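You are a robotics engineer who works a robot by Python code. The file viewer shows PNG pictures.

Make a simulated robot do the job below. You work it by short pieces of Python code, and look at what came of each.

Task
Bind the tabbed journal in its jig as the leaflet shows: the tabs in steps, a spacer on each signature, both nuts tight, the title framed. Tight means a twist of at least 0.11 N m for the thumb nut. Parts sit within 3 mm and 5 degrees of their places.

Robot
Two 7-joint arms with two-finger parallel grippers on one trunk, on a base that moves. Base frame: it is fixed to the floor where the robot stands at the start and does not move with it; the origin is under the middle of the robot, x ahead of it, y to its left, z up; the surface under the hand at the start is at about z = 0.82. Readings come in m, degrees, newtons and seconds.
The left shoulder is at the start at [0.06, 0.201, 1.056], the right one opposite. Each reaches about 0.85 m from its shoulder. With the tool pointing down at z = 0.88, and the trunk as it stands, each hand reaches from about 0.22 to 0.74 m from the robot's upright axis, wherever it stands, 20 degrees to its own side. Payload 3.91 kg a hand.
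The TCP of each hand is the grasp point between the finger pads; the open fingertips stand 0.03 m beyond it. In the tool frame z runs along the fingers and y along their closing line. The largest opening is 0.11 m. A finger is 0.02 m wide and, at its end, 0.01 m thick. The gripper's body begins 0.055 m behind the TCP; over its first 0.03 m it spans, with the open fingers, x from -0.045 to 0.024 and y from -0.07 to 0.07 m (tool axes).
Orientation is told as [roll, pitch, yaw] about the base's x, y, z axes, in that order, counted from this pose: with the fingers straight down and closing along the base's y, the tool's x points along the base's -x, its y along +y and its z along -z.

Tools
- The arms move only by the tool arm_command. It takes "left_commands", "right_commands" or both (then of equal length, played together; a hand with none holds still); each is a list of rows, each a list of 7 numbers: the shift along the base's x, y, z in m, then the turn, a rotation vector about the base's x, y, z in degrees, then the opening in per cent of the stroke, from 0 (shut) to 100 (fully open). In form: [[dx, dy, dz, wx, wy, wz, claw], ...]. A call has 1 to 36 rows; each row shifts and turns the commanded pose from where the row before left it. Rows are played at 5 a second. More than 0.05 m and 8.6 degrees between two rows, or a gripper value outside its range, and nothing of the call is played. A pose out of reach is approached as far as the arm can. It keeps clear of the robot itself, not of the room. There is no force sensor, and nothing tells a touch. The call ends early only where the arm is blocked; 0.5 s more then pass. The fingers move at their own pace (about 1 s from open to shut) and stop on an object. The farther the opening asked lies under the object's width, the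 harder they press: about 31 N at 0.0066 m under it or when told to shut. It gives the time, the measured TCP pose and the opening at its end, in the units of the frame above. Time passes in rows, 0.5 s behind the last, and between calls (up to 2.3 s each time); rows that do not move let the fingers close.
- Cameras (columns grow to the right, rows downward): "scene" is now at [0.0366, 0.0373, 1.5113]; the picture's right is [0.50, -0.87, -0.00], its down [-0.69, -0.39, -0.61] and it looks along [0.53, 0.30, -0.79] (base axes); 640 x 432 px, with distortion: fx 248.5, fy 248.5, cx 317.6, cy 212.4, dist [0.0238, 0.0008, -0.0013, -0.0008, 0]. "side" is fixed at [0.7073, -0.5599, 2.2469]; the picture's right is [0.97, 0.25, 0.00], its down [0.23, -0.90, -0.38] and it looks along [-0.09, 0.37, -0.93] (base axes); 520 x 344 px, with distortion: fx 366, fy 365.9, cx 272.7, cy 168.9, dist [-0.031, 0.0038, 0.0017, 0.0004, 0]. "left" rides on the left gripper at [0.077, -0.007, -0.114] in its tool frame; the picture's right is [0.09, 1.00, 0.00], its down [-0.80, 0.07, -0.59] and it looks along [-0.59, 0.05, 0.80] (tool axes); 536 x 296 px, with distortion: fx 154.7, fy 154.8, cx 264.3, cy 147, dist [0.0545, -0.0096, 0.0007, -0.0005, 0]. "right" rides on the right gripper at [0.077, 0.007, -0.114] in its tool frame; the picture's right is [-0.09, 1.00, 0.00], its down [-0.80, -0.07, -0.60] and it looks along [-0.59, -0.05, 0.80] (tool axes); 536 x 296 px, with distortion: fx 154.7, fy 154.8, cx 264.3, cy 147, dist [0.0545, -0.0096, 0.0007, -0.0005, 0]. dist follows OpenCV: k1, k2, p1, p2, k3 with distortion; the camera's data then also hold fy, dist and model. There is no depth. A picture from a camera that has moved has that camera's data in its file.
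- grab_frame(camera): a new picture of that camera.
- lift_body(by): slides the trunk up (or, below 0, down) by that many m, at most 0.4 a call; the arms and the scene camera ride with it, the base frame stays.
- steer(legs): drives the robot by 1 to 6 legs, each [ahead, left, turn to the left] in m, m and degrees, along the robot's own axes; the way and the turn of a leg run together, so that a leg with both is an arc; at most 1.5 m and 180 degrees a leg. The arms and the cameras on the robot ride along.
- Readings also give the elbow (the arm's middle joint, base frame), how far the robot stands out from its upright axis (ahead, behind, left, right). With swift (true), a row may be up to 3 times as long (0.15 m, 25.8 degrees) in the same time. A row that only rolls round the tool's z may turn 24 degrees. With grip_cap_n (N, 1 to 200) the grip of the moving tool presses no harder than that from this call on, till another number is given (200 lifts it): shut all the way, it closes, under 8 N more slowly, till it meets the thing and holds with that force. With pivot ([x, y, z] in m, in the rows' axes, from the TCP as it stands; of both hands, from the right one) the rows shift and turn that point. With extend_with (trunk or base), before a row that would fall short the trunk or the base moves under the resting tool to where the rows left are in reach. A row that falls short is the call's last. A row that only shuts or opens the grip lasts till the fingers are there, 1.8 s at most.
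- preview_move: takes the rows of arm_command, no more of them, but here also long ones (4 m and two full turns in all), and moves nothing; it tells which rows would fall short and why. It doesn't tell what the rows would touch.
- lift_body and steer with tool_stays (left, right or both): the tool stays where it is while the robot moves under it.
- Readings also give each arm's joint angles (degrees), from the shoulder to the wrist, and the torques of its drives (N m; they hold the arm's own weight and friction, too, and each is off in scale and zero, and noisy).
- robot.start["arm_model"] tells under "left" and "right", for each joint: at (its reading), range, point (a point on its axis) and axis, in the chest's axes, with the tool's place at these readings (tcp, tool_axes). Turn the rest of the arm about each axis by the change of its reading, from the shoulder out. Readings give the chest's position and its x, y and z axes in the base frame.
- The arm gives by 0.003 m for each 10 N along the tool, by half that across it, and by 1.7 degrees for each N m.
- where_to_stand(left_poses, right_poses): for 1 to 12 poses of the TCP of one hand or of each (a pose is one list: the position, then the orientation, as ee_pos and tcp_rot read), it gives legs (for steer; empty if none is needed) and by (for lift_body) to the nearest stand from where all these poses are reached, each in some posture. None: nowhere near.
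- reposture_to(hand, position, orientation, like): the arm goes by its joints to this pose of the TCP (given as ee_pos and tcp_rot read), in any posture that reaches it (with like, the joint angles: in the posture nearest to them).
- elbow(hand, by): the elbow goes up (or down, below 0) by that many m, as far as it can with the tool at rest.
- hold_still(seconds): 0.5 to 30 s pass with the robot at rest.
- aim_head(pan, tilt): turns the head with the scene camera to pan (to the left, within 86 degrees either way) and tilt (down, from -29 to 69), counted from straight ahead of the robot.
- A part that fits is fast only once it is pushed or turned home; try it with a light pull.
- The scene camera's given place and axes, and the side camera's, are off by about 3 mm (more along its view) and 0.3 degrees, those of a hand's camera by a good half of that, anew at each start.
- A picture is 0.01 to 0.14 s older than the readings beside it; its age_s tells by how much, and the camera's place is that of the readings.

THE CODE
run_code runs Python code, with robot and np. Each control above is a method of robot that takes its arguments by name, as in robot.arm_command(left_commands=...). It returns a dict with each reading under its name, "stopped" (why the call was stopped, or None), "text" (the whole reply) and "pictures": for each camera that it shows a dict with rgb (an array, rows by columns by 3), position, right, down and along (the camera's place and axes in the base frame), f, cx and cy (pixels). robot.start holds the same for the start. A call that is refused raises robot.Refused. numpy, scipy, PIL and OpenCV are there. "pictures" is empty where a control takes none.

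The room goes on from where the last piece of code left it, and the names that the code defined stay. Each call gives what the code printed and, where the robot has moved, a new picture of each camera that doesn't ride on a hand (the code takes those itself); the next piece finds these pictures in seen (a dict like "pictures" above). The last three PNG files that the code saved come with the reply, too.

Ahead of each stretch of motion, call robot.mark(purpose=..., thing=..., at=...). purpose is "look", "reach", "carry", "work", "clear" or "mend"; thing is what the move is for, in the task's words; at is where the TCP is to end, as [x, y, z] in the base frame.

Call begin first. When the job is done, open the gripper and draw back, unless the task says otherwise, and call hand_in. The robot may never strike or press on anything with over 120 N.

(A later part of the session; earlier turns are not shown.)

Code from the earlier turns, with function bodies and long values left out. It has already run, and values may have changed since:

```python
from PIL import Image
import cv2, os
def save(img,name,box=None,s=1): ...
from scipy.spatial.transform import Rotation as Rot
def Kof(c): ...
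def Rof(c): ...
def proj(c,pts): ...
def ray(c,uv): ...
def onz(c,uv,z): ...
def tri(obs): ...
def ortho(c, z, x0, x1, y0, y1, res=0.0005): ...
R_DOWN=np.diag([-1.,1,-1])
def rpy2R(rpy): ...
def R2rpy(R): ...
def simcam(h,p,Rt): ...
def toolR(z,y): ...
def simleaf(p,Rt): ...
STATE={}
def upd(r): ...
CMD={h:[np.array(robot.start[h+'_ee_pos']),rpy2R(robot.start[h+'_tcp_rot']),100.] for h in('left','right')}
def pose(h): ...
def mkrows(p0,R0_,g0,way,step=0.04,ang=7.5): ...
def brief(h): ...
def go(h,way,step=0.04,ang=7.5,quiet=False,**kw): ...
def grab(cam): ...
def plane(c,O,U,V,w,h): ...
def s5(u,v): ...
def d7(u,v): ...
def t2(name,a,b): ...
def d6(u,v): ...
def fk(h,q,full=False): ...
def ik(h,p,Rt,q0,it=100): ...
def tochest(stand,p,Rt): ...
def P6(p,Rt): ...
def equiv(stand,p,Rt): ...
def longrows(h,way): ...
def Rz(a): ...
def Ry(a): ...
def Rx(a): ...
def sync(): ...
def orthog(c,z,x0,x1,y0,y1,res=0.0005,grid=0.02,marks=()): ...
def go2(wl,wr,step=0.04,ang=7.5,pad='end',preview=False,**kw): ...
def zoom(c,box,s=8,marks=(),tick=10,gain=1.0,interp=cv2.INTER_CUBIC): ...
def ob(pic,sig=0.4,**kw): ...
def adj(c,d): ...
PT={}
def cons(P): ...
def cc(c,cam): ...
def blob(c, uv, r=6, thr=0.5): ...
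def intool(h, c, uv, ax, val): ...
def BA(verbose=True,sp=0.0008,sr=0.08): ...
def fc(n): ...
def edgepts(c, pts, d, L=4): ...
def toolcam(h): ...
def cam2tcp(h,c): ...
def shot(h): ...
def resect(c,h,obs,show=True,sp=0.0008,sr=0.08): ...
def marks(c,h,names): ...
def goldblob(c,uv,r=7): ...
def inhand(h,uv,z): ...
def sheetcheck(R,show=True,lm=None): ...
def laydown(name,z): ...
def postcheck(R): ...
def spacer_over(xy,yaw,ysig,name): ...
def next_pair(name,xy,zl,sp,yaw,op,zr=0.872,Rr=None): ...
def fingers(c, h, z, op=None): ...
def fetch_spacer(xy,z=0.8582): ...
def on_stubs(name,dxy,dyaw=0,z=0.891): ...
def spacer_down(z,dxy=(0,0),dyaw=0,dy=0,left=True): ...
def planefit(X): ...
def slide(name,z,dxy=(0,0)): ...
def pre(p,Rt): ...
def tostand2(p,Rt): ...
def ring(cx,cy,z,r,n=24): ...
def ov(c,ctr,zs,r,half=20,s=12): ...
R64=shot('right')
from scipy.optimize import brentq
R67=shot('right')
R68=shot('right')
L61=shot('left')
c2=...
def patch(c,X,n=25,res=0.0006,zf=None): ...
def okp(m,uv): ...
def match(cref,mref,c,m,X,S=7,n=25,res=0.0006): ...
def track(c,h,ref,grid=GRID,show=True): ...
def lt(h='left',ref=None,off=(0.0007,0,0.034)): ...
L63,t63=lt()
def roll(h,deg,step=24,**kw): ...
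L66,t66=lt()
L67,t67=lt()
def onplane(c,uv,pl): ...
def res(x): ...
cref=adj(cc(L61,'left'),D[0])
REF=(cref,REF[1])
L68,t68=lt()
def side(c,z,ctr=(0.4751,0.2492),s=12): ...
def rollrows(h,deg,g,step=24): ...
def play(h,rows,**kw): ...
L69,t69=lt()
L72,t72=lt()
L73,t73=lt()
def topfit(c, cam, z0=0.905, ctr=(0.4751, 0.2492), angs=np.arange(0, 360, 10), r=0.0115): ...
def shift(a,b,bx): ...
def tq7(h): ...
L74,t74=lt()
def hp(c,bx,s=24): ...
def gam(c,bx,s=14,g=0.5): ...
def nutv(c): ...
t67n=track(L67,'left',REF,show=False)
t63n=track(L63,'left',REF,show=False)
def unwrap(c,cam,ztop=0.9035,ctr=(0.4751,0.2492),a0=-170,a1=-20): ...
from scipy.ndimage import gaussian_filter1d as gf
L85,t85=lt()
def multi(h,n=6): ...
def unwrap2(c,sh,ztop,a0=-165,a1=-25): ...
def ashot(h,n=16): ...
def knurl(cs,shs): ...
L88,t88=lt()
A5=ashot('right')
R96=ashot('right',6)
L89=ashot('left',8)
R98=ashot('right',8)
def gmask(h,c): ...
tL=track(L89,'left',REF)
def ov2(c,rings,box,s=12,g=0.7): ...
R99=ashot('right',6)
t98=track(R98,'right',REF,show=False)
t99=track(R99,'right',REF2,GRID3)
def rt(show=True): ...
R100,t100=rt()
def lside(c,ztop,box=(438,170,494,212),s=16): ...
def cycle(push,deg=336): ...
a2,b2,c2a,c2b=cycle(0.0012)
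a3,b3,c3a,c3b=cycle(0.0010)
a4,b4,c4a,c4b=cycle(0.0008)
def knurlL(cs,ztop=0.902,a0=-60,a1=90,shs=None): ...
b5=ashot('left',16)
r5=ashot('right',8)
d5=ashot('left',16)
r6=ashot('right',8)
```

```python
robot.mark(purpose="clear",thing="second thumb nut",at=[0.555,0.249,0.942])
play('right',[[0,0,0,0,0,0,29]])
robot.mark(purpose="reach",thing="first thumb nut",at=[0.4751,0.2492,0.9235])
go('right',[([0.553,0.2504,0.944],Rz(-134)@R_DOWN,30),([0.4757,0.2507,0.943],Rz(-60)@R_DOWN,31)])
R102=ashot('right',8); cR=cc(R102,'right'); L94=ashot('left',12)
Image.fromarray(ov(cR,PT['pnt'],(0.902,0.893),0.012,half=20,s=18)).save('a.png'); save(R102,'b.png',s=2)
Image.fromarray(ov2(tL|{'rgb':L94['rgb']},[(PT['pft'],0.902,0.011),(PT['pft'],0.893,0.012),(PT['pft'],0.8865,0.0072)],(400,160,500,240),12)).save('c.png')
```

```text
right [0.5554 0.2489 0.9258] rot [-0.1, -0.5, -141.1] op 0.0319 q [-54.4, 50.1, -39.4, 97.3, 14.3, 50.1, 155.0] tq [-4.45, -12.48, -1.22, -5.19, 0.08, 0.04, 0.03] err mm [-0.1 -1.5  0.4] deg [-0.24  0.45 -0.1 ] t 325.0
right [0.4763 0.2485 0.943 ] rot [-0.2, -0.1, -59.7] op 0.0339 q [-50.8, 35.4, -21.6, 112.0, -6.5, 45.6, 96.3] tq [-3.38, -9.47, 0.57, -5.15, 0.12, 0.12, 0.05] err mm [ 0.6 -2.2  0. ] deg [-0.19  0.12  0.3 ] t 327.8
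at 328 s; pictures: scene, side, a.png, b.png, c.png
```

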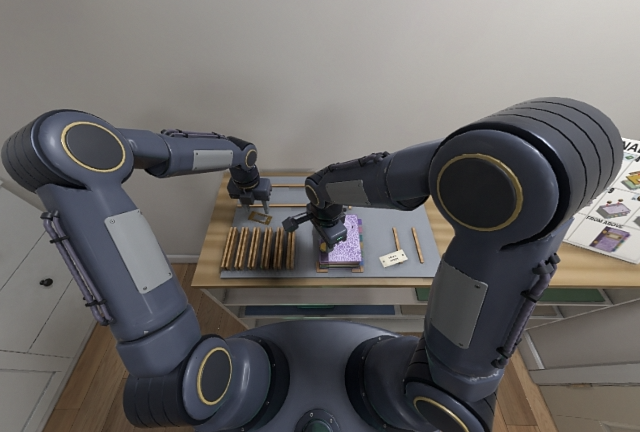

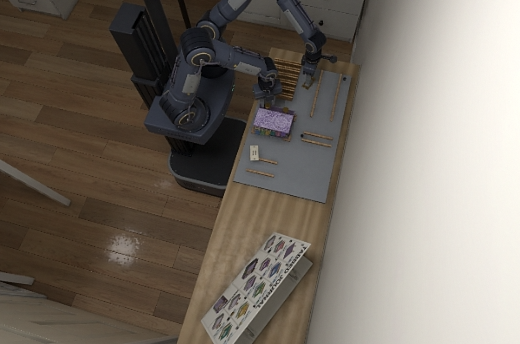

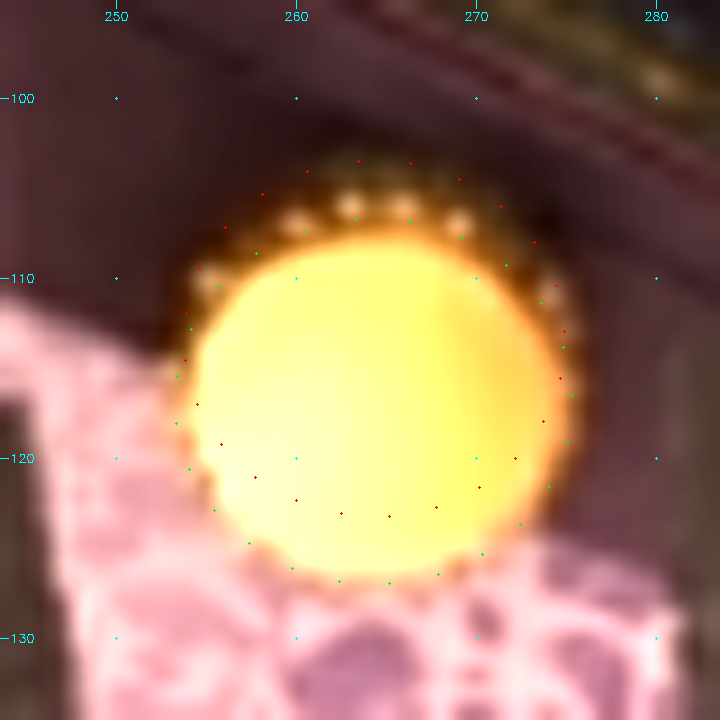

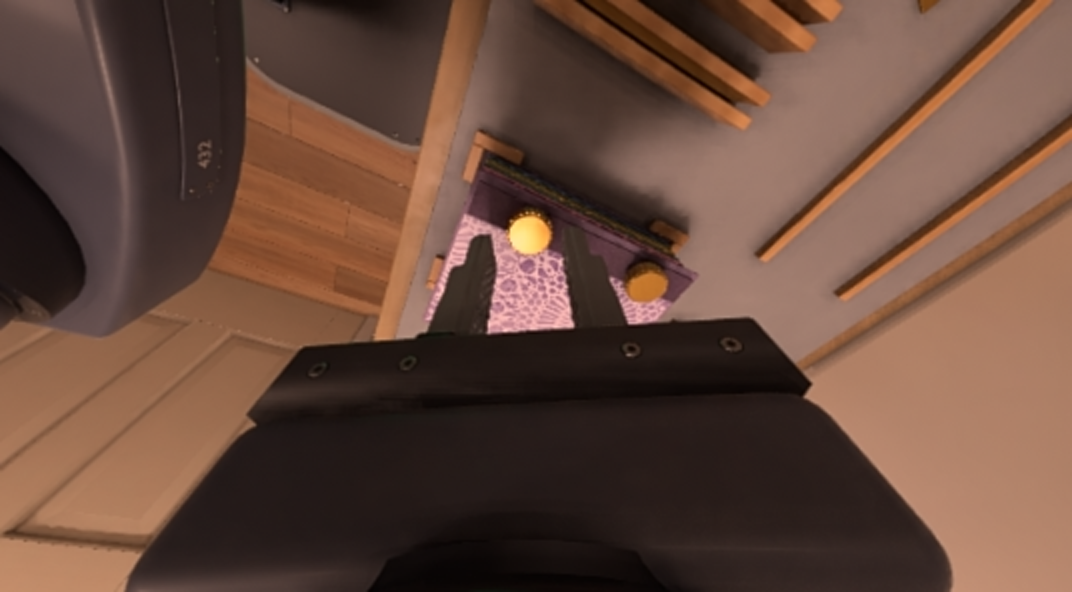

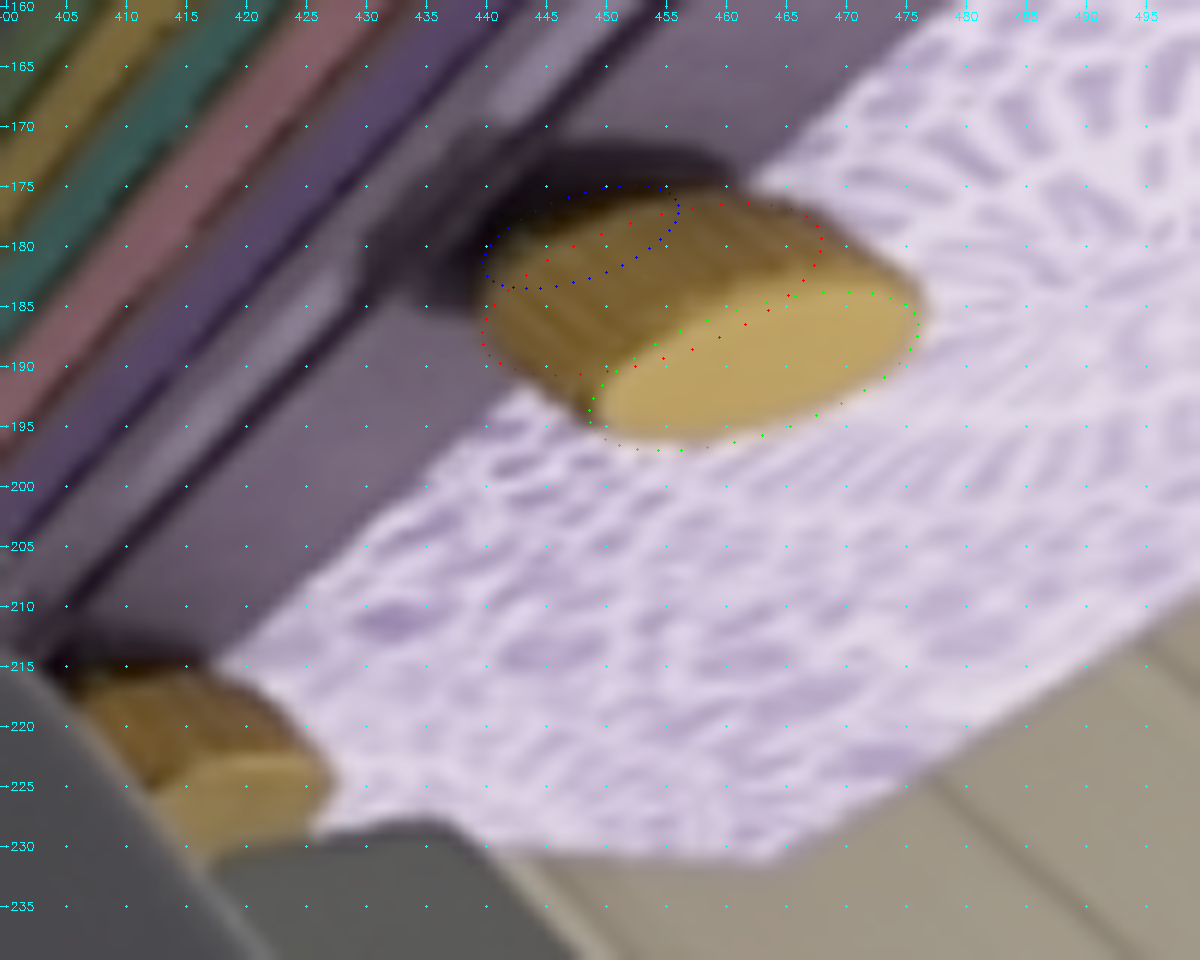

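```python
p,Rt=cam2tcp('right',cR); n=onz(cR,(264.4,116.7),0.902)[0]; d=n-p; print(d)
tg=CMD['right'][0]+[d[0],d[1],0]; tg[2]=0.9225
go('right',[(tg,None,None,2),(None,None,0,1)])
r7=ashot('right',12); l7=ashot('left',12)
robot.mark(purpose="work",thing="first thumb nut",at=[0.4751,0.2492,0.9225])
play('right',[[0,0,0,0,0,-3.5,0]]*2)
r8=ashot('right',12); l8=ashot('left',12)
Image.fromarray(np.hstack([zoom(c,(247,107,282,142),18,gain=1.4,tick=5) for c in(r7,r8)])).save('a.png')
Image.fromarray(np.hstack([hp(c,(402,208,430,236),22) for c in(l7,l8)])).save('b.png')
```

```text
[-0.0004  0.0013 -0.0401]
right [0.4761 0.2517 0.9204] rot [-0.1, -0.2, -59.7] op 0.023 q [-49.3, 38.0, -20.4, 113.0, -7.1, 41.8, 97.0] tq [-3.44, -10.52, 0.2, -4.46, -0.07, 0.3, 0.03] err mm [ 0.8 -0.3 -2.1] deg [-0.22 -0.01  0.3 ] t 330.3
right [0.476  0.252  0.9205] rot [-0.1, -0.2, -66.9] op 0.0228 q [-50.6, 38.4, -22.2, 112.8, -5.2, 41.9, 102.5] tq [-3.23, -10.8, -0.06, -4.43, -0.06, 0.27, 0.14] err mm [ 0.7  0.  -2. ] deg [-0.22  0.01  0.1 ] t 331.5
at 332 s; pictures: scene, side, a.png, b.png
```

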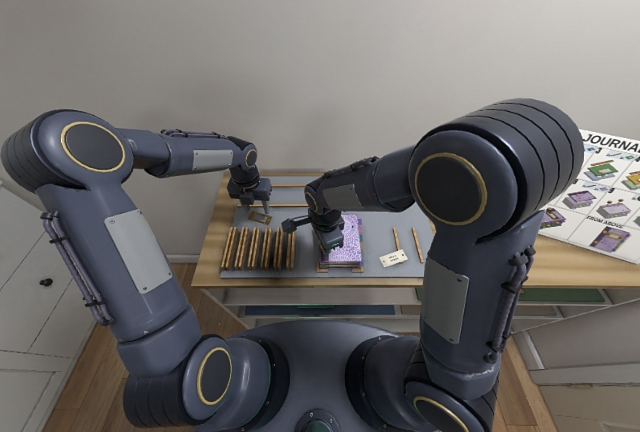

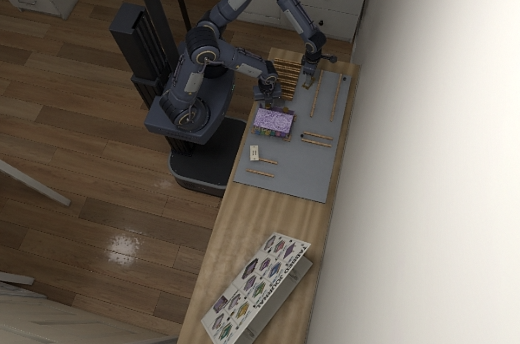

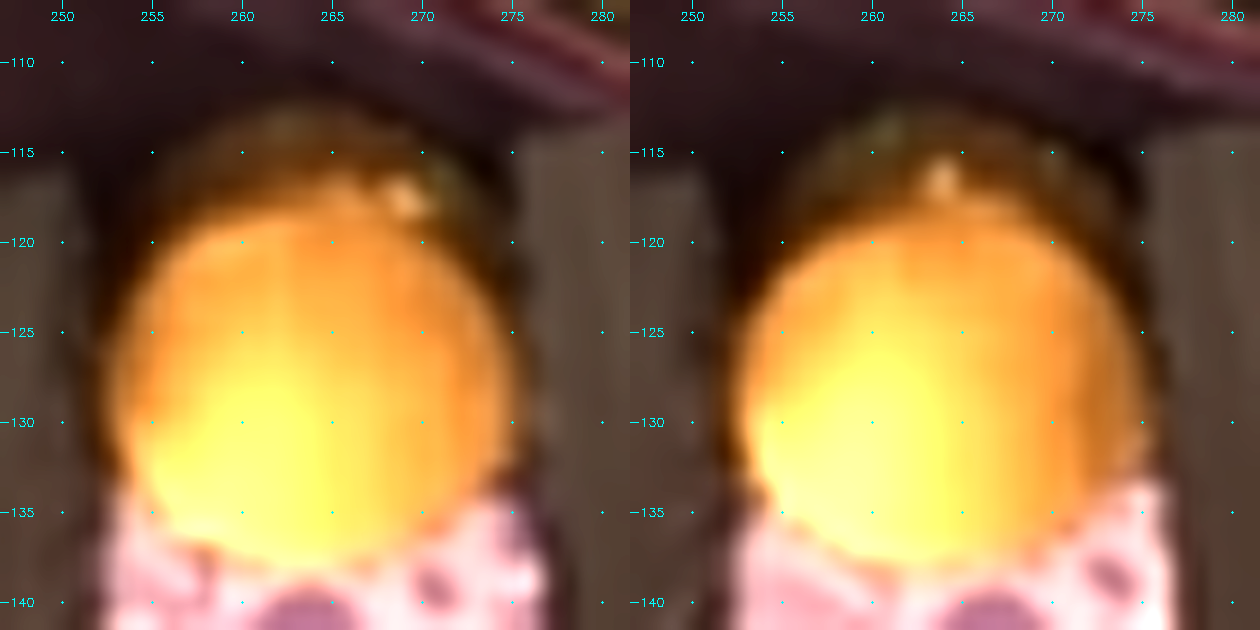

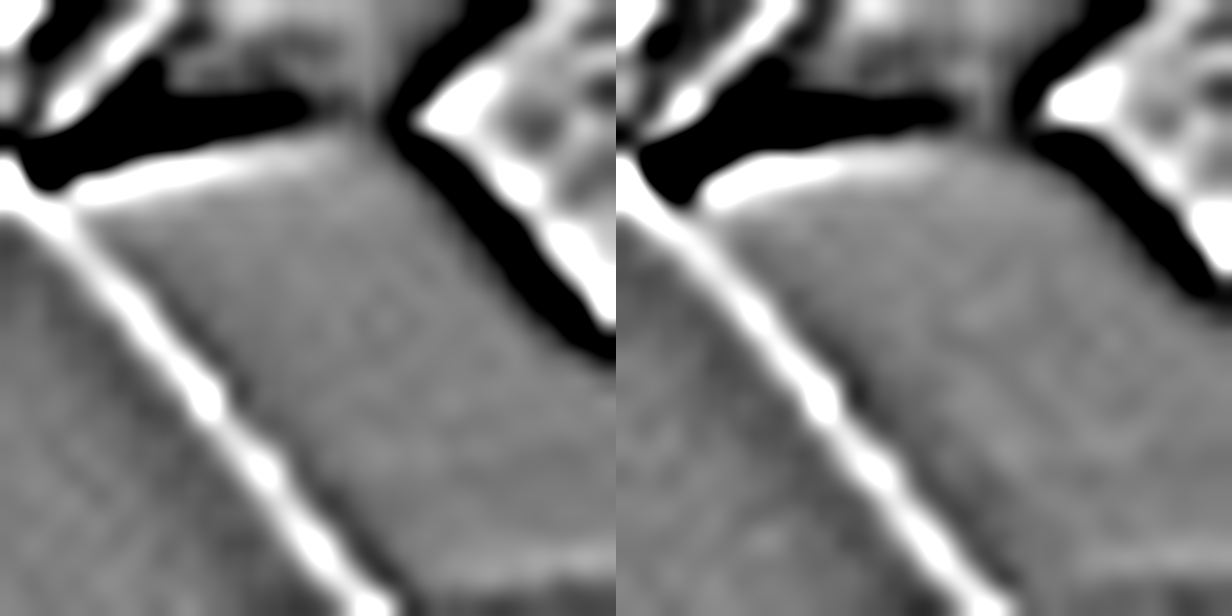

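```python
Lf=ashot('left',16); cL=cc(Lf,'left')
Image.fromarray(zoom(Lf,(222,78,312,140),16,gain=1.3,marks=proj(tL,[PT[k] for k in('fA','fB','fC','fD','frL','frR')]),tick=5)).save('a.png')
c96=cc(R96,'right')
Image.fromarray(np.hstack([zoom(R96,(280,58,345,145),10,marks=proj(c96,[PT[k] for k in('cA','cB','cC','cD','cardL','cardR')])),cv2.copyMakeBorder(zoom(A5,(235,28,330,90),10,marks=proj(c2,[PT[k] for k in('cA','cB','cC','cD','cardL','cardR')])),0,250,0,0,0)])).save('b.png')
Image.fromarray(np.vstack([zoom(R99,(0,0,130,60),8,gain=1.3),zoom(L85,(30,70,160,130),8,gain=1.2)])).save('c.png')
```

```text
at 332 s; pictures: a.png, b.png, c.png
```

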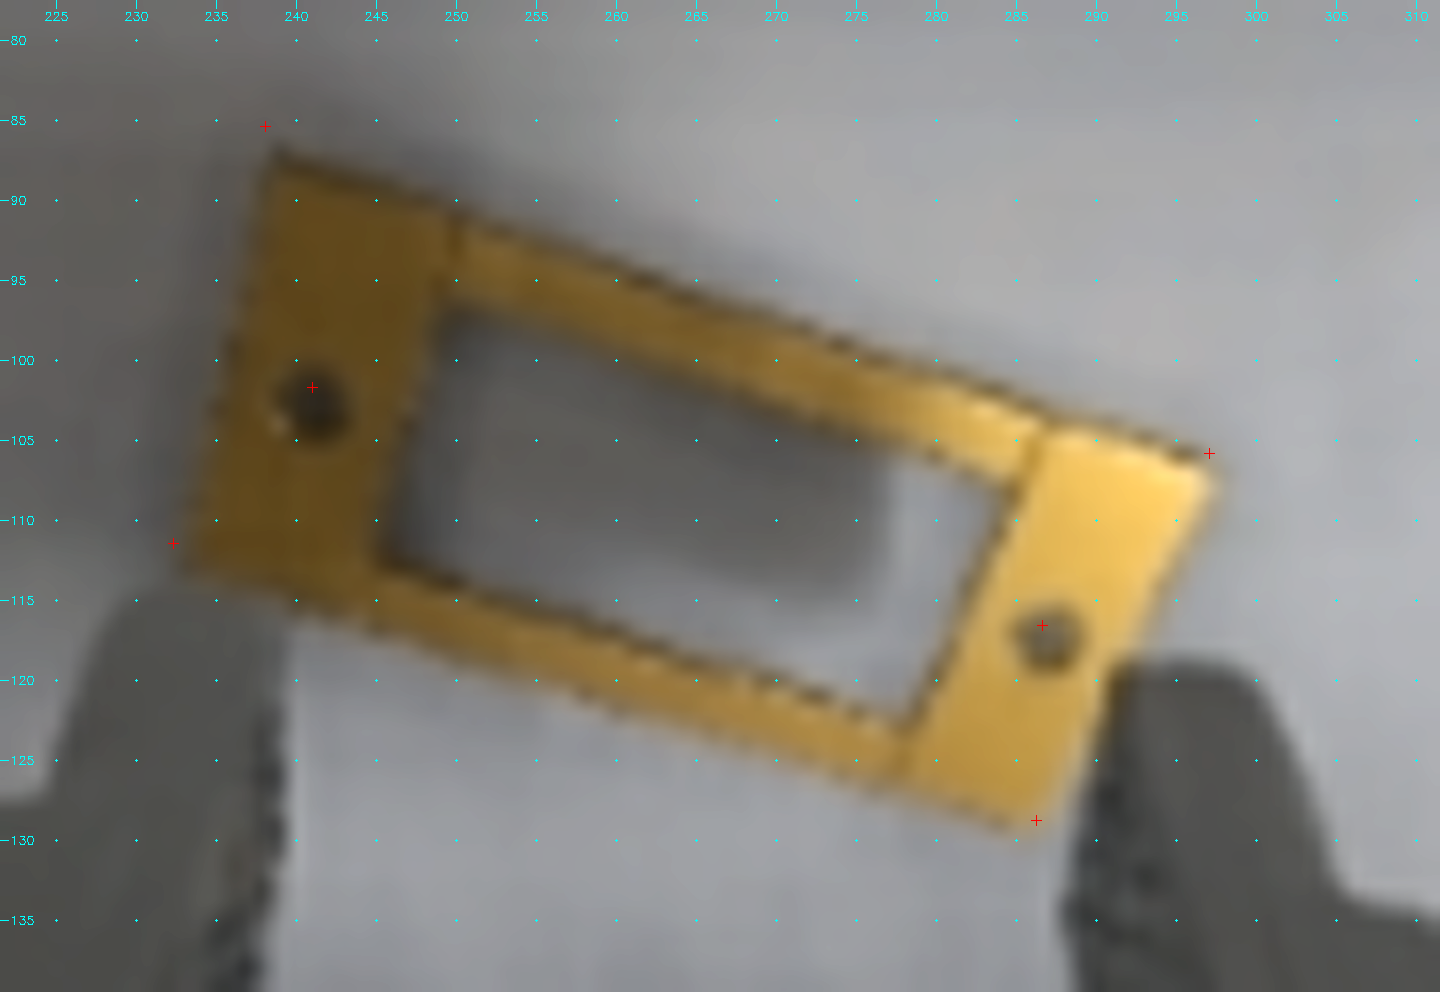

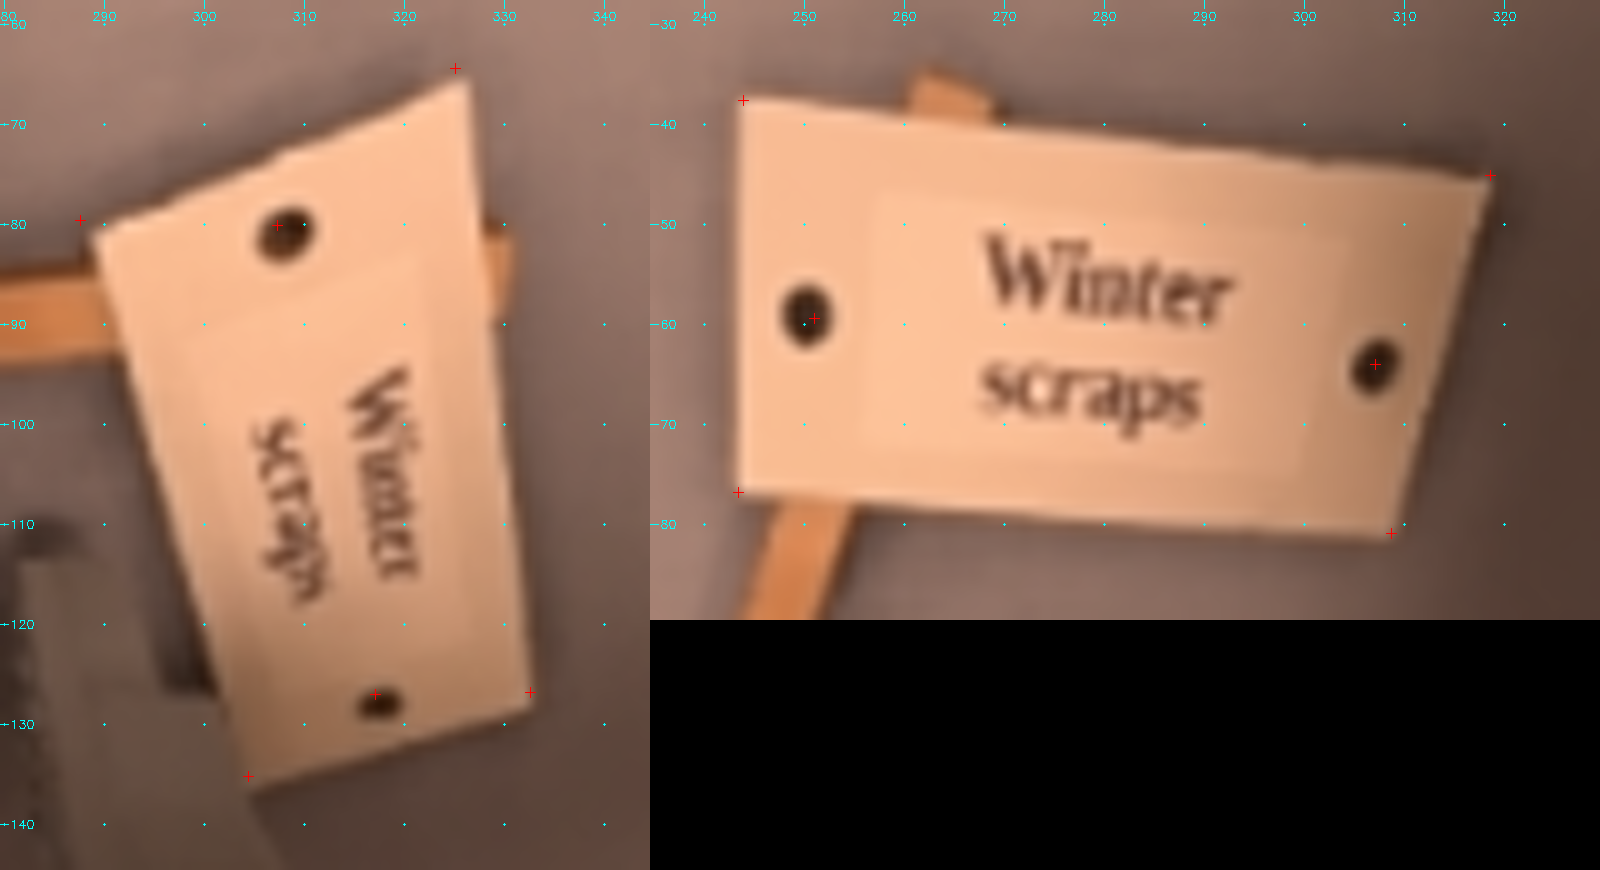

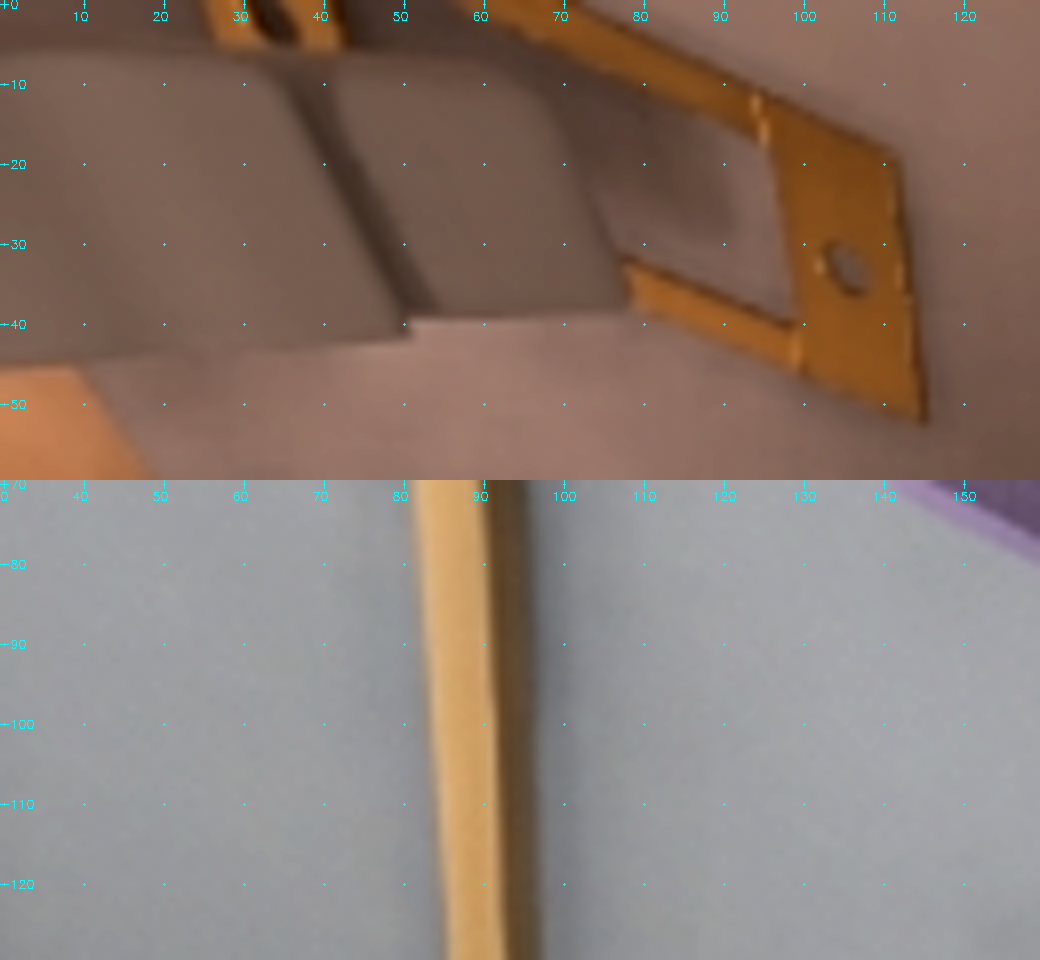

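```python
cs=[PT[k] for k in('cA','cB','cC','cD','cardL','cardR')]; Cc=(PT['cardL']+PT['cardR'])/2
U_,S_,V_=np.linalg.svd(np.array(cs)-np.mean(cs,0)); nC=V_[2]*np.sign(V_[2][2]); uC=PT['cardL']-PT['cardR']; uC-=nC*(uC@nC); uC/=np.linalg.norm(uC)
RC=np.c_[uC,np.cross(-nC,uC),-nC]; print(Cc,nC,R2rpy(RC))
gC=Cc+0.003*uC+nC*0.0268; print(gC)
Fc=(PT['frL']+PT['frR'])/2; d=PT['frL']-PT['frR']; yF=np.degrees(np.arctan2(d[1],d[0]))-180; print(Fc,yF)
robot.mark(purpose="clear",thing="first thumb nut",at=[0.475,0.245,0.945])
play('right',[[0,0,0,0,0,0,32]])
robot.mark(purpose="reach",thing="title card",at=[float(x) for x in gC])
offR=np.array([0.0003,0.0015,0.0]); offL=np.array([-0.0005,-0.001,0.0008])
wr=[([0.475,0.248,0.947],None,36,1),([0.470,0.10,0.945],RC,42),(gC+nC*0.05+offR,None,42),(gC+nC*0.022+offR,None,42)]
wl=[([Fc[0]+offL[0],Fc[1]+offL[1],0.880],Rz(yF)@R_DOWN,42)]
go2(wl,wr,grip_cap_n=12)
R103=ashot('right',10); L95=ashot('left',10)
cR=cc(R103,'right'); cL=cc(L95,'left')
Image.fromarray(np.hstack([zoom(R103,(225,65,305,160),9,marks=proj(cR,cs)),zoom(L95,(225,65,305,160),9,gain=1.3,marks=proj(cL,[PT[k] for k in('fA','fB','fC','fD','frL','frR')]))])).save('a.png')
save(R103,'b.png',s=2)
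```

```text
[0.4698 0.0465 0.8369] [0.0057 0.1423 0.9898] [ -2.7956  -7.6971 -72.2729]
[0.4691 0.0531 0.8631]
[0.6168 0.4576 0.8319] -108.9712756155776
right [0.4748 0.2503 0.9226] rot [-0.2, -0.2, -66.9] op 0.0349 q [-50.6, 38.4, -22.2, 112.8, -5.2, 42.0, 102.5] tq [-3.92, -9.82, 0.43, -4.8, 0.06, 0.09, 0.07] err mm [-0.5 -1.7  0.1] deg [-0.26  0.11  0.1 ] t 332.3
left [0.6165 0.459  0.8809] rot [0.0, -0.3, -109.2] op 0.0467 q [-9.3, 42.6, -9.5, 94.0, -18.7, 46.1, -93.4] tq [-3.87, -12.1, 1.97, -4.13, 0.0, -0.06, -0.08] err mm [0.2 2.4 0.9] deg [-0.28  0.1  -0.23] t 335.7
right [0.4683 0.0554 0.8842] rot [-3.1, -7.7, -72.0] op 0.0455 q [-35.8, 32.4, -36.4, 125.3, -19.0, 31.3, 92.2] tq [-4.15, -7.77, 0.38, -3.11, -0.02, 0.07, 0.06] err mm [-1.2 -2.3 -0.6] deg [-0.1   0.29  0.23] t 335.7
at 336 s; pictures: scene, side, a.png, b.png
```

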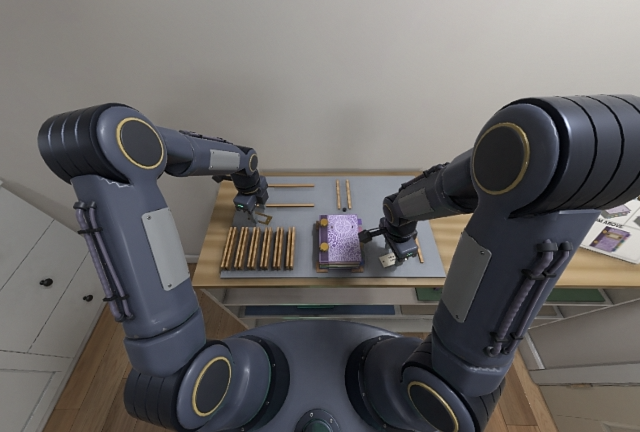

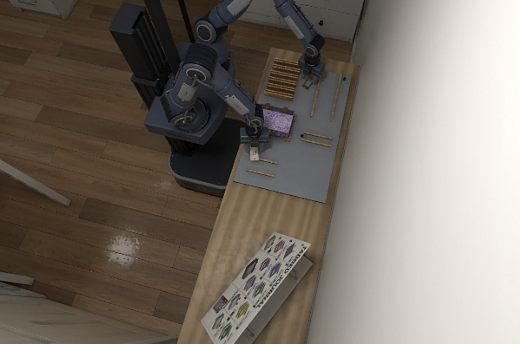

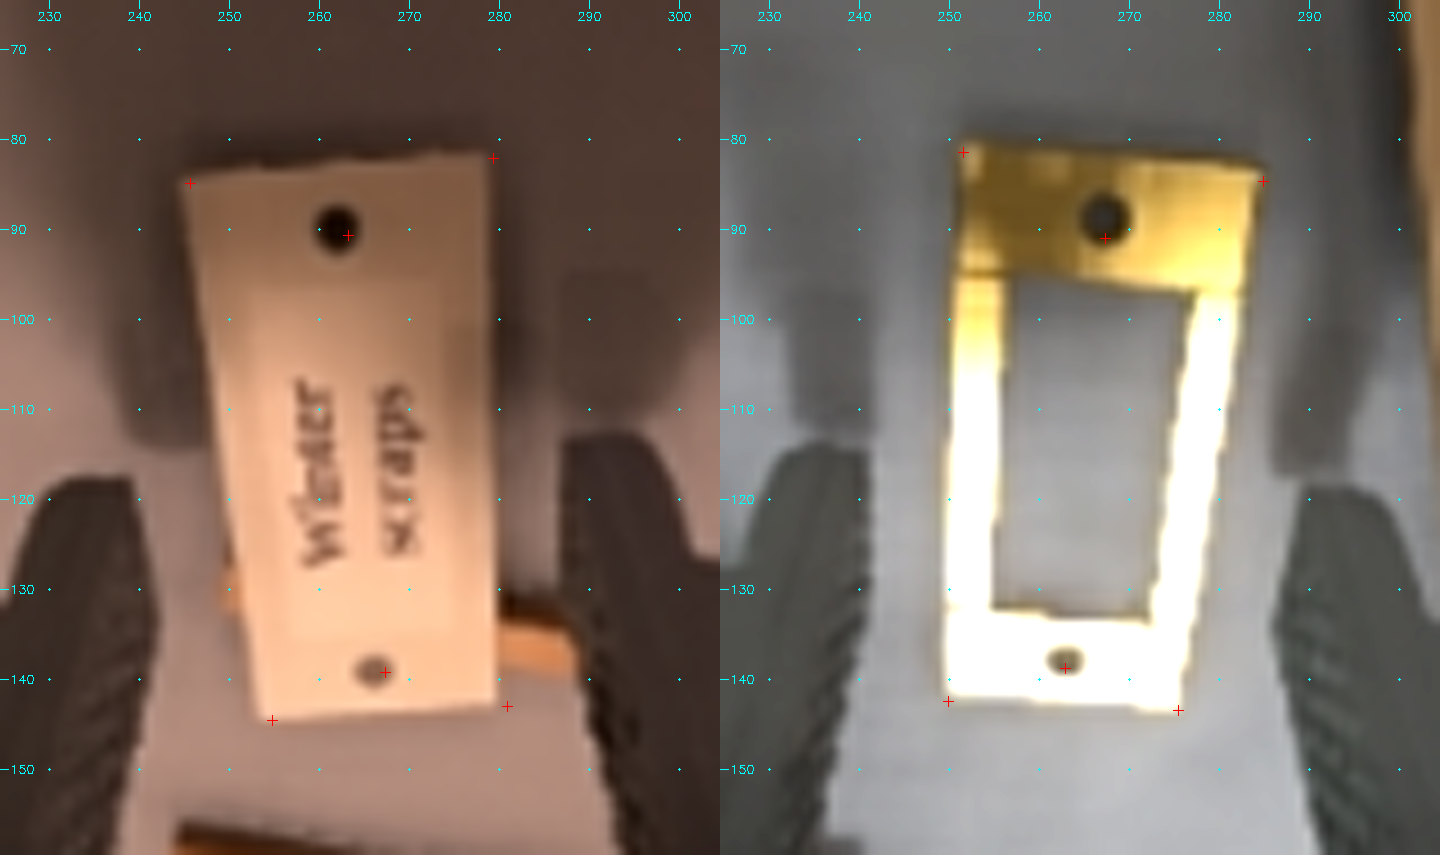

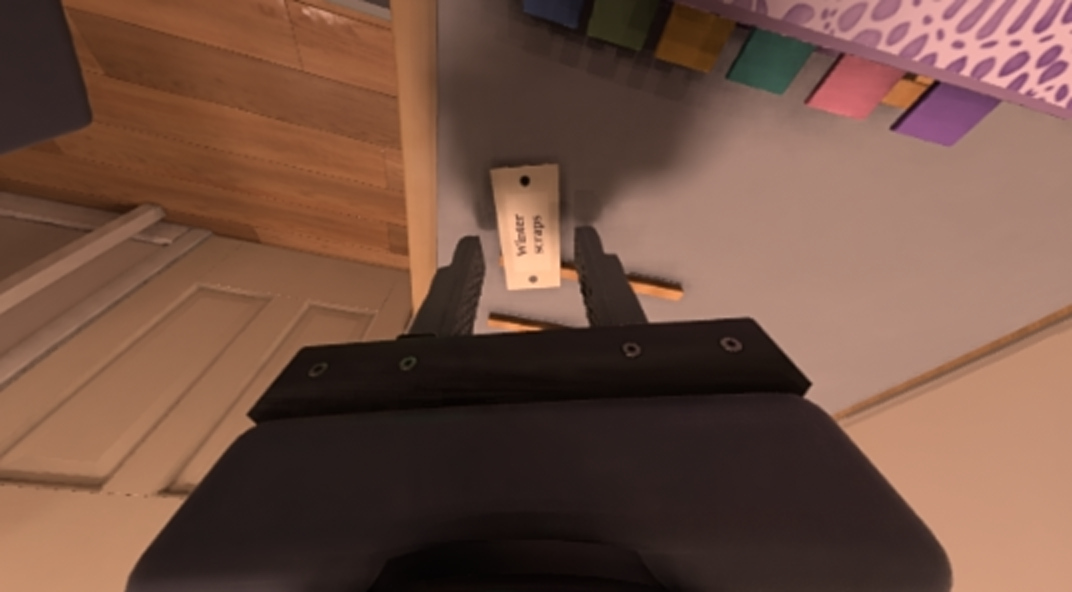

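```python
def holes_in_hand(h,c,uvs,rs=(5,4),sp=0.060):
    b=[blob(c,uv,r)[0] for uv,r in zip(uvs,rs)]
    zz=brentq(lambda z:np.linalg.norm(np.diff(inhand(h,b,z),axis=0))-sp,0.01,0.09); a=inhand(h,b,zz)
    print(h,np.round(b,2).tolist(),'z',round(zz,4),a[:,:2].round(4).tolist(),'mid',a.mean(0).round(4),'skew',np.degrees(np.arctan2(a[0,1]-a[1,1],a[0,0]-a[1,0])).round(2))
    return a
aR=holes_in_hand('right',R103,[(262,90),(266,139)]); aL=holes_in_hand('left',L95,[(267.3,89),(263,138)])
for h,c,a in(('right',cR,aR),('left',cL,aL)):
    p,Rt=cam2tcp(h,c); print(h,p,p+a@Rt.T)
print(inhand('right',[(244.6,84.2),(278.7,81.5),(253.3,144.6),(279.6,142.9)],aR[0,2]))
print(inhand('left',[(251.5,80.5),(284.5,83.7),(249.7,142),(275.4,143.5)],aL[0,2]))
```

```text
right [[262.01, 89.89], [266.12, 139.17]] z 0.0461 [[0.0278, 0.0004], [-0.0322, -0.0003]] mid [-0.0022  0.0001  0.0461] skew 0.71
left [[266.86, 88.48], [262.88, 137.96]] z 0.0477 [[0.0314, -0.0004], [-0.0286, 0.0005]] mid [0.0014 0.0001 0.0477] skew -0.86
right [0.468  0.0561 0.8836] [[0.4594 0.0758 0.8342]
 [0.4772 0.0191 0.8422]]
left [0.6167 0.459  0.8807] [[0.6266 0.4886 0.8329]
 [0.6077 0.4317 0.8332]]
[[ 0.0347 -0.0162  0.0461]
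 [ 0.0343  0.0175  0.0461]
 [-0.039  -0.0173  0.0461]
 [-0.0393  0.0163  0.0461]]
[[ 0.0375 -0.0161  0.0477]
 [ 0.0374  0.0167  0.0477]
 [-0.0363 -0.0157  0.0477]
 [-0.0357  0.0173  0.0477]]
at 336 s; pictures: none, as the robot has not moved
```

```python
tr=CMD['right'][0]+RC[:,2]*0.0203; tl=CMD['left'][0]+np.array([0,0,-0.0218])+(Rz(yF)@R_DOWN)[:,0]*0.0006
go2([(tl,Rz(yF+0.4)@R_DOWN,38,3)],[(tr,Rot.from_rotvec(RC[:,2]*0.7,degrees=True).as_matrix()@RC,38,3)])
R104=ashot('right',10); L96=ashot('left',10)
Image.fromarray(np.hstack([zoom(R104,(225,70,305,160),9,gain=1.3),zoom(L96,(225,70,305,160),9,gain=1.1)])).save('a.png')
aR=holes_in_hand('right',R104,[(261,96.5),(266,149)]); aL=holes_in_hand('left',L96,[(267,96),(262.5,148)])
```

```text
left [0.6165 0.4582 0.8596] rot [0.0, -0.2, -108.5] op 0.0412 q [-8.4, 45.2, -9.7, 94.1, -18.9, 43.3, -92.8] tq [-3.33, -10.86, 1.06, -3.43, -0.1, -0.44, -0.07] err mm [0.  1.  1.4] deg [-0.19  0.06  0.07] t 337.1
right [0.4684 0.053  0.864 ] rot [-2.9, -7.8, -72.9] op 0.0421 q [-33.4, 36.2, -35.8, 125.4, -18.2, 27.0, 92.4] tq [-4.48, -9.22, -0.38, -2.55, -0.12, 0.19, 0.06] err mm [-1.  -1.8 -0.7] deg [-0.12  0.17  0.05] t 337.1
right [[260.29, 96.83], [265.92, 149.22]] z 0.0253 [[0.0281, -0.0008], [-0.0319, -0.0007]] mid [-0.0019 -0.0008  0.0253] skew -0.14
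left [[267.91, 96.23], [262.37, 147.94]] z 0.0286 [[0.03, 0.0005], [-0.03, 0.0002]] mid [0.     0.0003 0.0286] skew 0.28
at 337 s; pictures: scene, side, a.png
```

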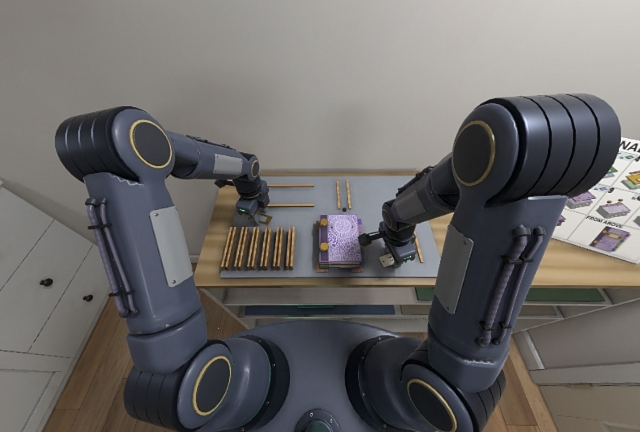

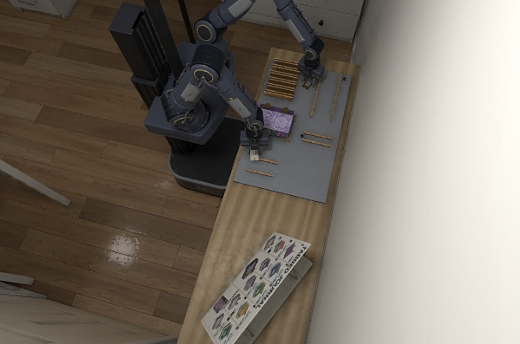

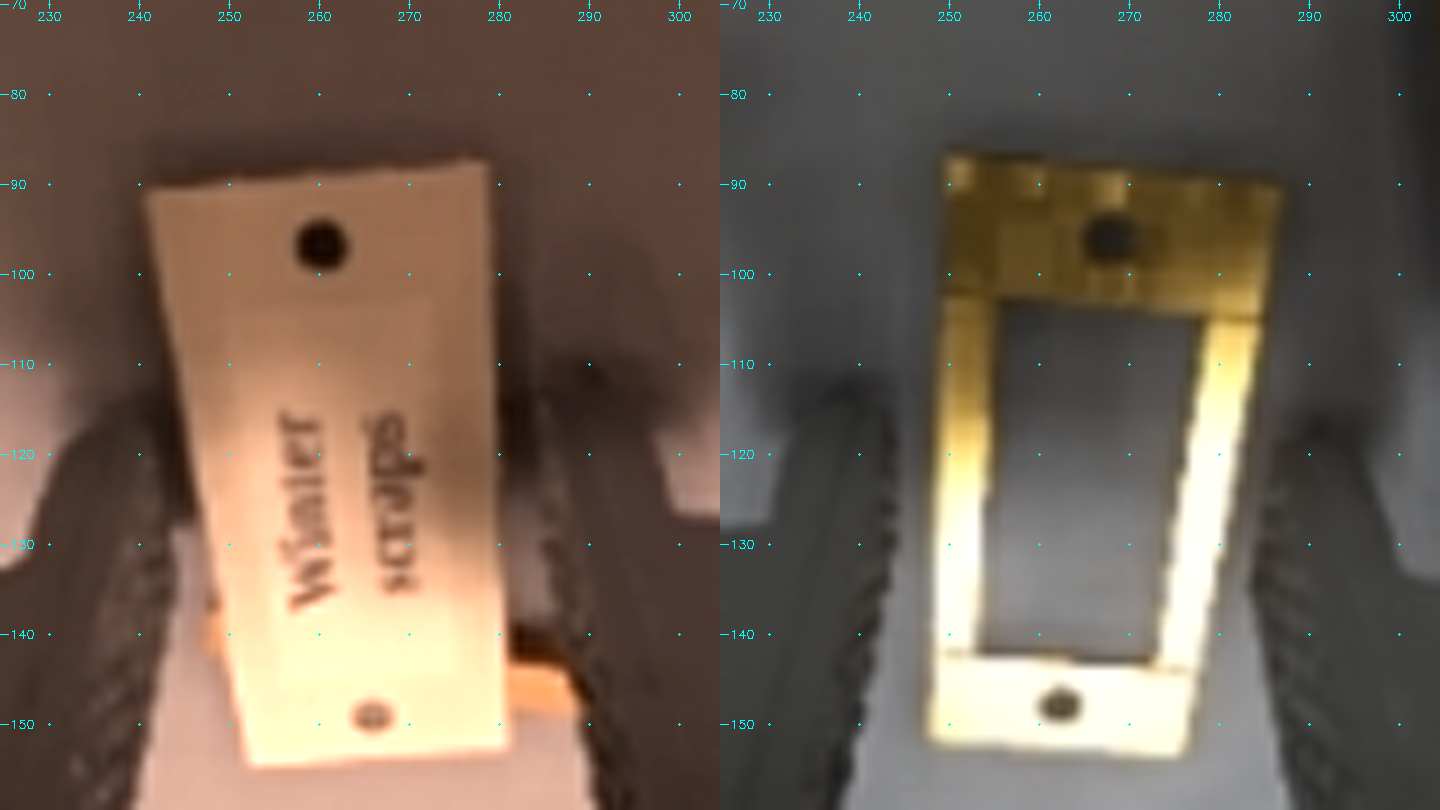

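```python
go2([(None,None,0,1)],[(None,None,0,1)],grip_cap_n=12)
print(STATE['left_opening'],STATE['right_opening'])
if min(STATE['left_opening'],STATE['right_opening'])>0.030:
    robot.mark(purpose="carry",thing="title card",at=[0.545,0.195,0.915])
    go2([(CMD['left'][0]+[0,0,0.03],None,None,3)],[(CMD['right'][0]+nC*0.03,None,None,3)])
R105=ashot('right',10); L97=ashot('left',10)
Image.fromarray(np.hstack([zoom(R105,(225,70,305,160),9,gain=1.3),zoom(L97,(225,70,305,160),9,gain=1.1)])).save('a.png')
aR=holes_in_hand('right',R105,[(261,96.5),(266,149)]); aL=holes_in_hand('left',L97,[(267,96),(262.5,148)])
```

```text
left [0.6169 0.4581 0.8596] rot [0.0, -0.1, -108.5] op 0.0332 q [-8.5, 45.2, -9.8, 94.1, -19.0, 43.3, -92.6] tq [-3.08, -10.11, 1.05, -3.14, -0.06, -0.16, -0.07] err mm [0.4 0.9 1.4] deg [-0.09  0.03  0.07] t 337.9
right [0.468  0.0529 0.8638] rot [-3.0, -7.8, -72.9] op 0.0333 q [-33.4, 36.2, -35.8, 125.5, -18.2, 27.0, 92.4] tq [-3.98, -8.75, -0.14, -2.5, -0.06, 0.17, 0.02] err mm [-1.4 -1.9 -0.9] deg [-0.15  0.26  0.04] t 337.9
0.0332 0.0333
left [0.6154 0.4588 0.8859] rot [-0.1, -0.2, -108.5] op 0.0333 q [-9.3, 41.8, -9.2, 93.8, -18.8, 47.2, -92.9] tq [-3.82, -11.68, 2.19, -4.42, 0.05, -0.01, -0.09] err mm [-1.1  1.6 -2.3] deg [-0.16  0.16  0.07] t 339.0
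right [0.4698 0.058  0.8943] rot [-3.0, -7.8, -72.9] op 0.0331 q [-37.3, 30.9, -37.2, 124.8, -18.6, 33.6, 92.8] tq [-4.14, -8.26, -0.12, -3.14, -0.14, 0.09, 0.04] err mm [ 0.2 -1.1 -0.1] deg [-0.15  0.26  0.04] t 339.0
right [[260.86, 96.77], [266.15, 149.23]] z 0.0252 [[0.0281, -0.0003], [-0.0319, -0.0004]] mid [-0.0019 -0.0004  0.0252] skew 0.11
left [[267.23, 95.26], [262.17, 148.26]] z 0.0256 [[0.0319, -0.0004], [-0.0281, -0.0002]] mid [ 0.0019 -0.0003  0.0256] skew -0.22
at 339 s; pictures: scene, side, a.png
```

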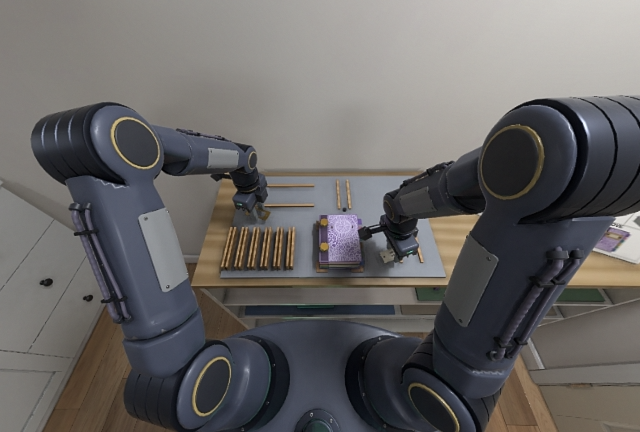

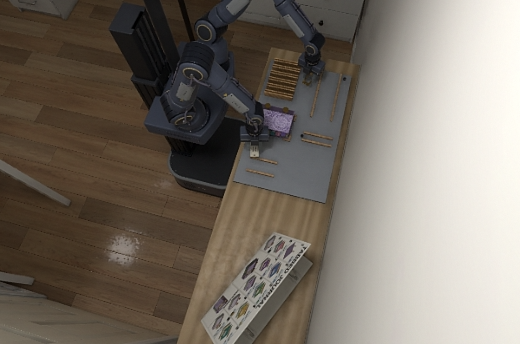

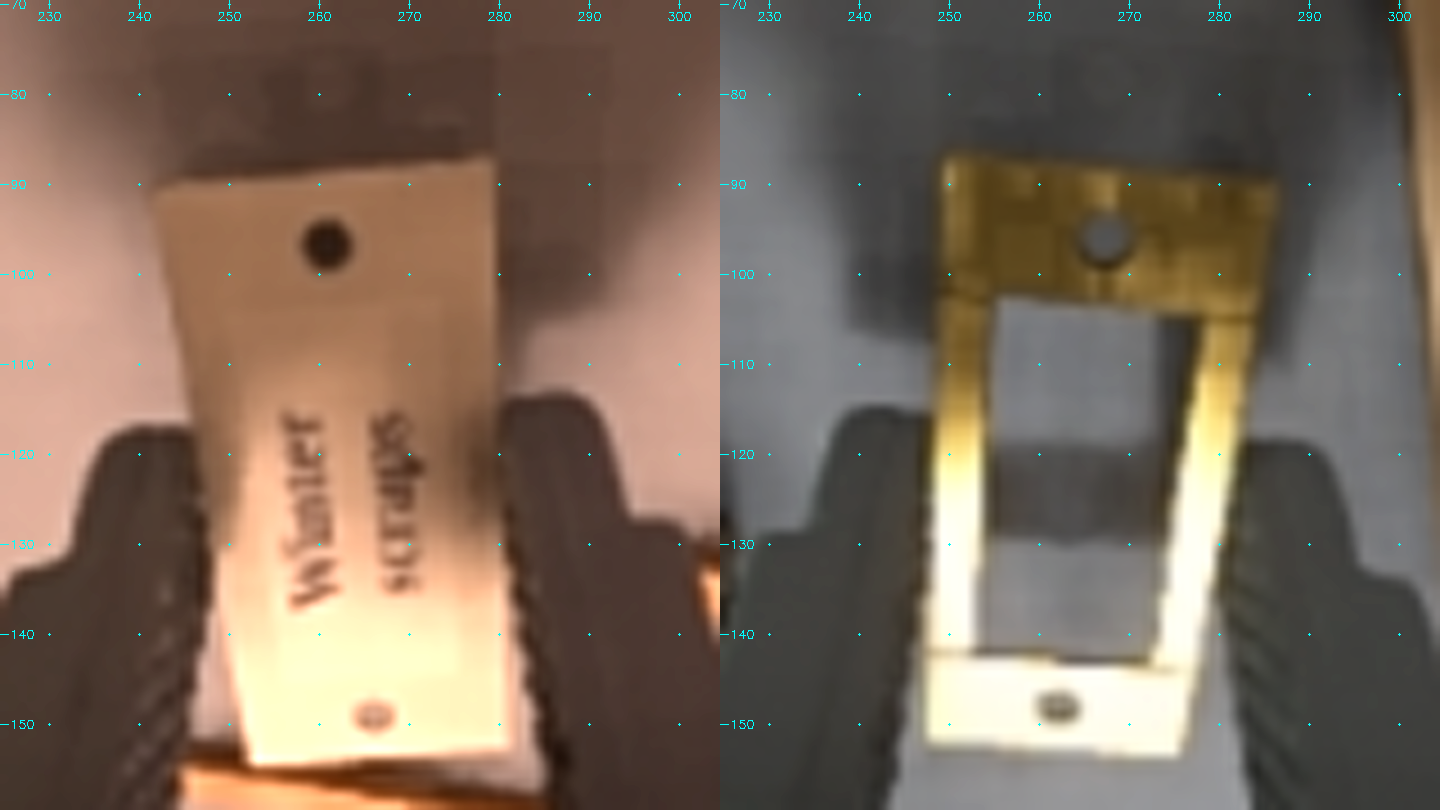

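```python
def studblob(c,uv,r=6):
    s=6; u,v=uv
    for _ in range(2):
        p=cv2.getRectSubPix(c['rgb'],(2*r+1,2*r+1),(float(u),float(v))).astype(np.float32)
        p=cv2.resize(p,None,fx=s,fy=s,interpolation=cv2.INTER_CUBIC); n=p.shape[0]
        yy,xx=np.mgrid[:n,:n]; xx=(xx+.5)/s-.5-r; yy=(yy+.5)/s-.5-r; rr=np.hypot(xx,yy)
        d=p[...,2]/(p[...,0]+p[...,1]+20); bg=np.median(d[(rr>r-1.5)&(rr<r)]); ref=np.percentile(d[rr<r-1],4); mm=((d-bg)/(ref-bg)>0.45)&(rr<r-0.5)
        u+=xx[mm].mean(); v+=yy[mm].mean()
    return np.array([u,v]),2*np.sqrt(mm.sum()/np.pi)/s
L66['op']=0.023
VV=[('L61',L61,cref),('L63',L63,t63n),('L67',L67,t67n),('L68',L68,t68),('L69',L69,t69),('L72',L72,t72),('L73',L73,t73),('L74',L74,t74),('L85',L85,t85),('L88',L88,t88),('R98',R98,t98),('R99',R99,t99),('R100',R100,t100),('L89',L89,tL)]
for nm,c in(('R64',R64),('R67',R67),('R68',R68)): VV.append((nm,c,track(c,'right',REF,show=False)))
ST={}; ims=[]
for k in('stS','stO'):
    obs=[]; row=[]
    for nm,c,t in VV:
        uv=proj(t,PT[k])[0]; m=gmask(c['h'],c)
        if not(8<uv[0]<526 and 8<uv[1]<286) or not m[int(uv[1]),int(uv[0])] or (nm in('R64','R67') and k=='stS'): continue
        b,d=studblob(c,uv,8 if nm=='L89' else 6); obs.append((t,b,nm)); row.append(zoom(c,(int(uv[0])-8,int(uv[1])-8,int(uv[0])+8,int(uv[1])+8),8,marks=[b],tick=100))
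    X,e=tri([(o[0],o[1]) for o in obs]); print(k,X.round(4),[(o[2],x) for o,x in zip(obs,e)]); ST[k]=X
    ims.append(np.hstack(row+[np.zeros((128,128,3),np.uint8)]*(14-len(row))))
print(np.linalg.norm(ST['stS']-ST['stO']))
Image.fromarray(np.vstack(ims)).save('a.png')
```

```text
stS [0.545  0.2258 0.8885] [('L61', 0.0001), ('L63', 0.0001), ('L67', 0.0002), ('L68', 0.0002), ('L69', 0.0001), ('L72', 0.0001), ('L73', 0.0001), ('L74', 0.0001), ('L85', 0.0), ('L88', 0.0), ('L89', 0.0002)]
stO [0.5453 0.166  0.8903] [('L67', 0.0002), ('L68', 0.0001), ('L72', 0.0004), ('L73', 0.0001), ('R98', 0.0002), ('R99', 0.0002), ('R100', 0.0002), ('L89', 0.0007), ('R64', 0.0002), ('R67', 0.0002), ('R68', 0.0001)]
0.059782765048350756
at 339 s; pictures: a.png
```

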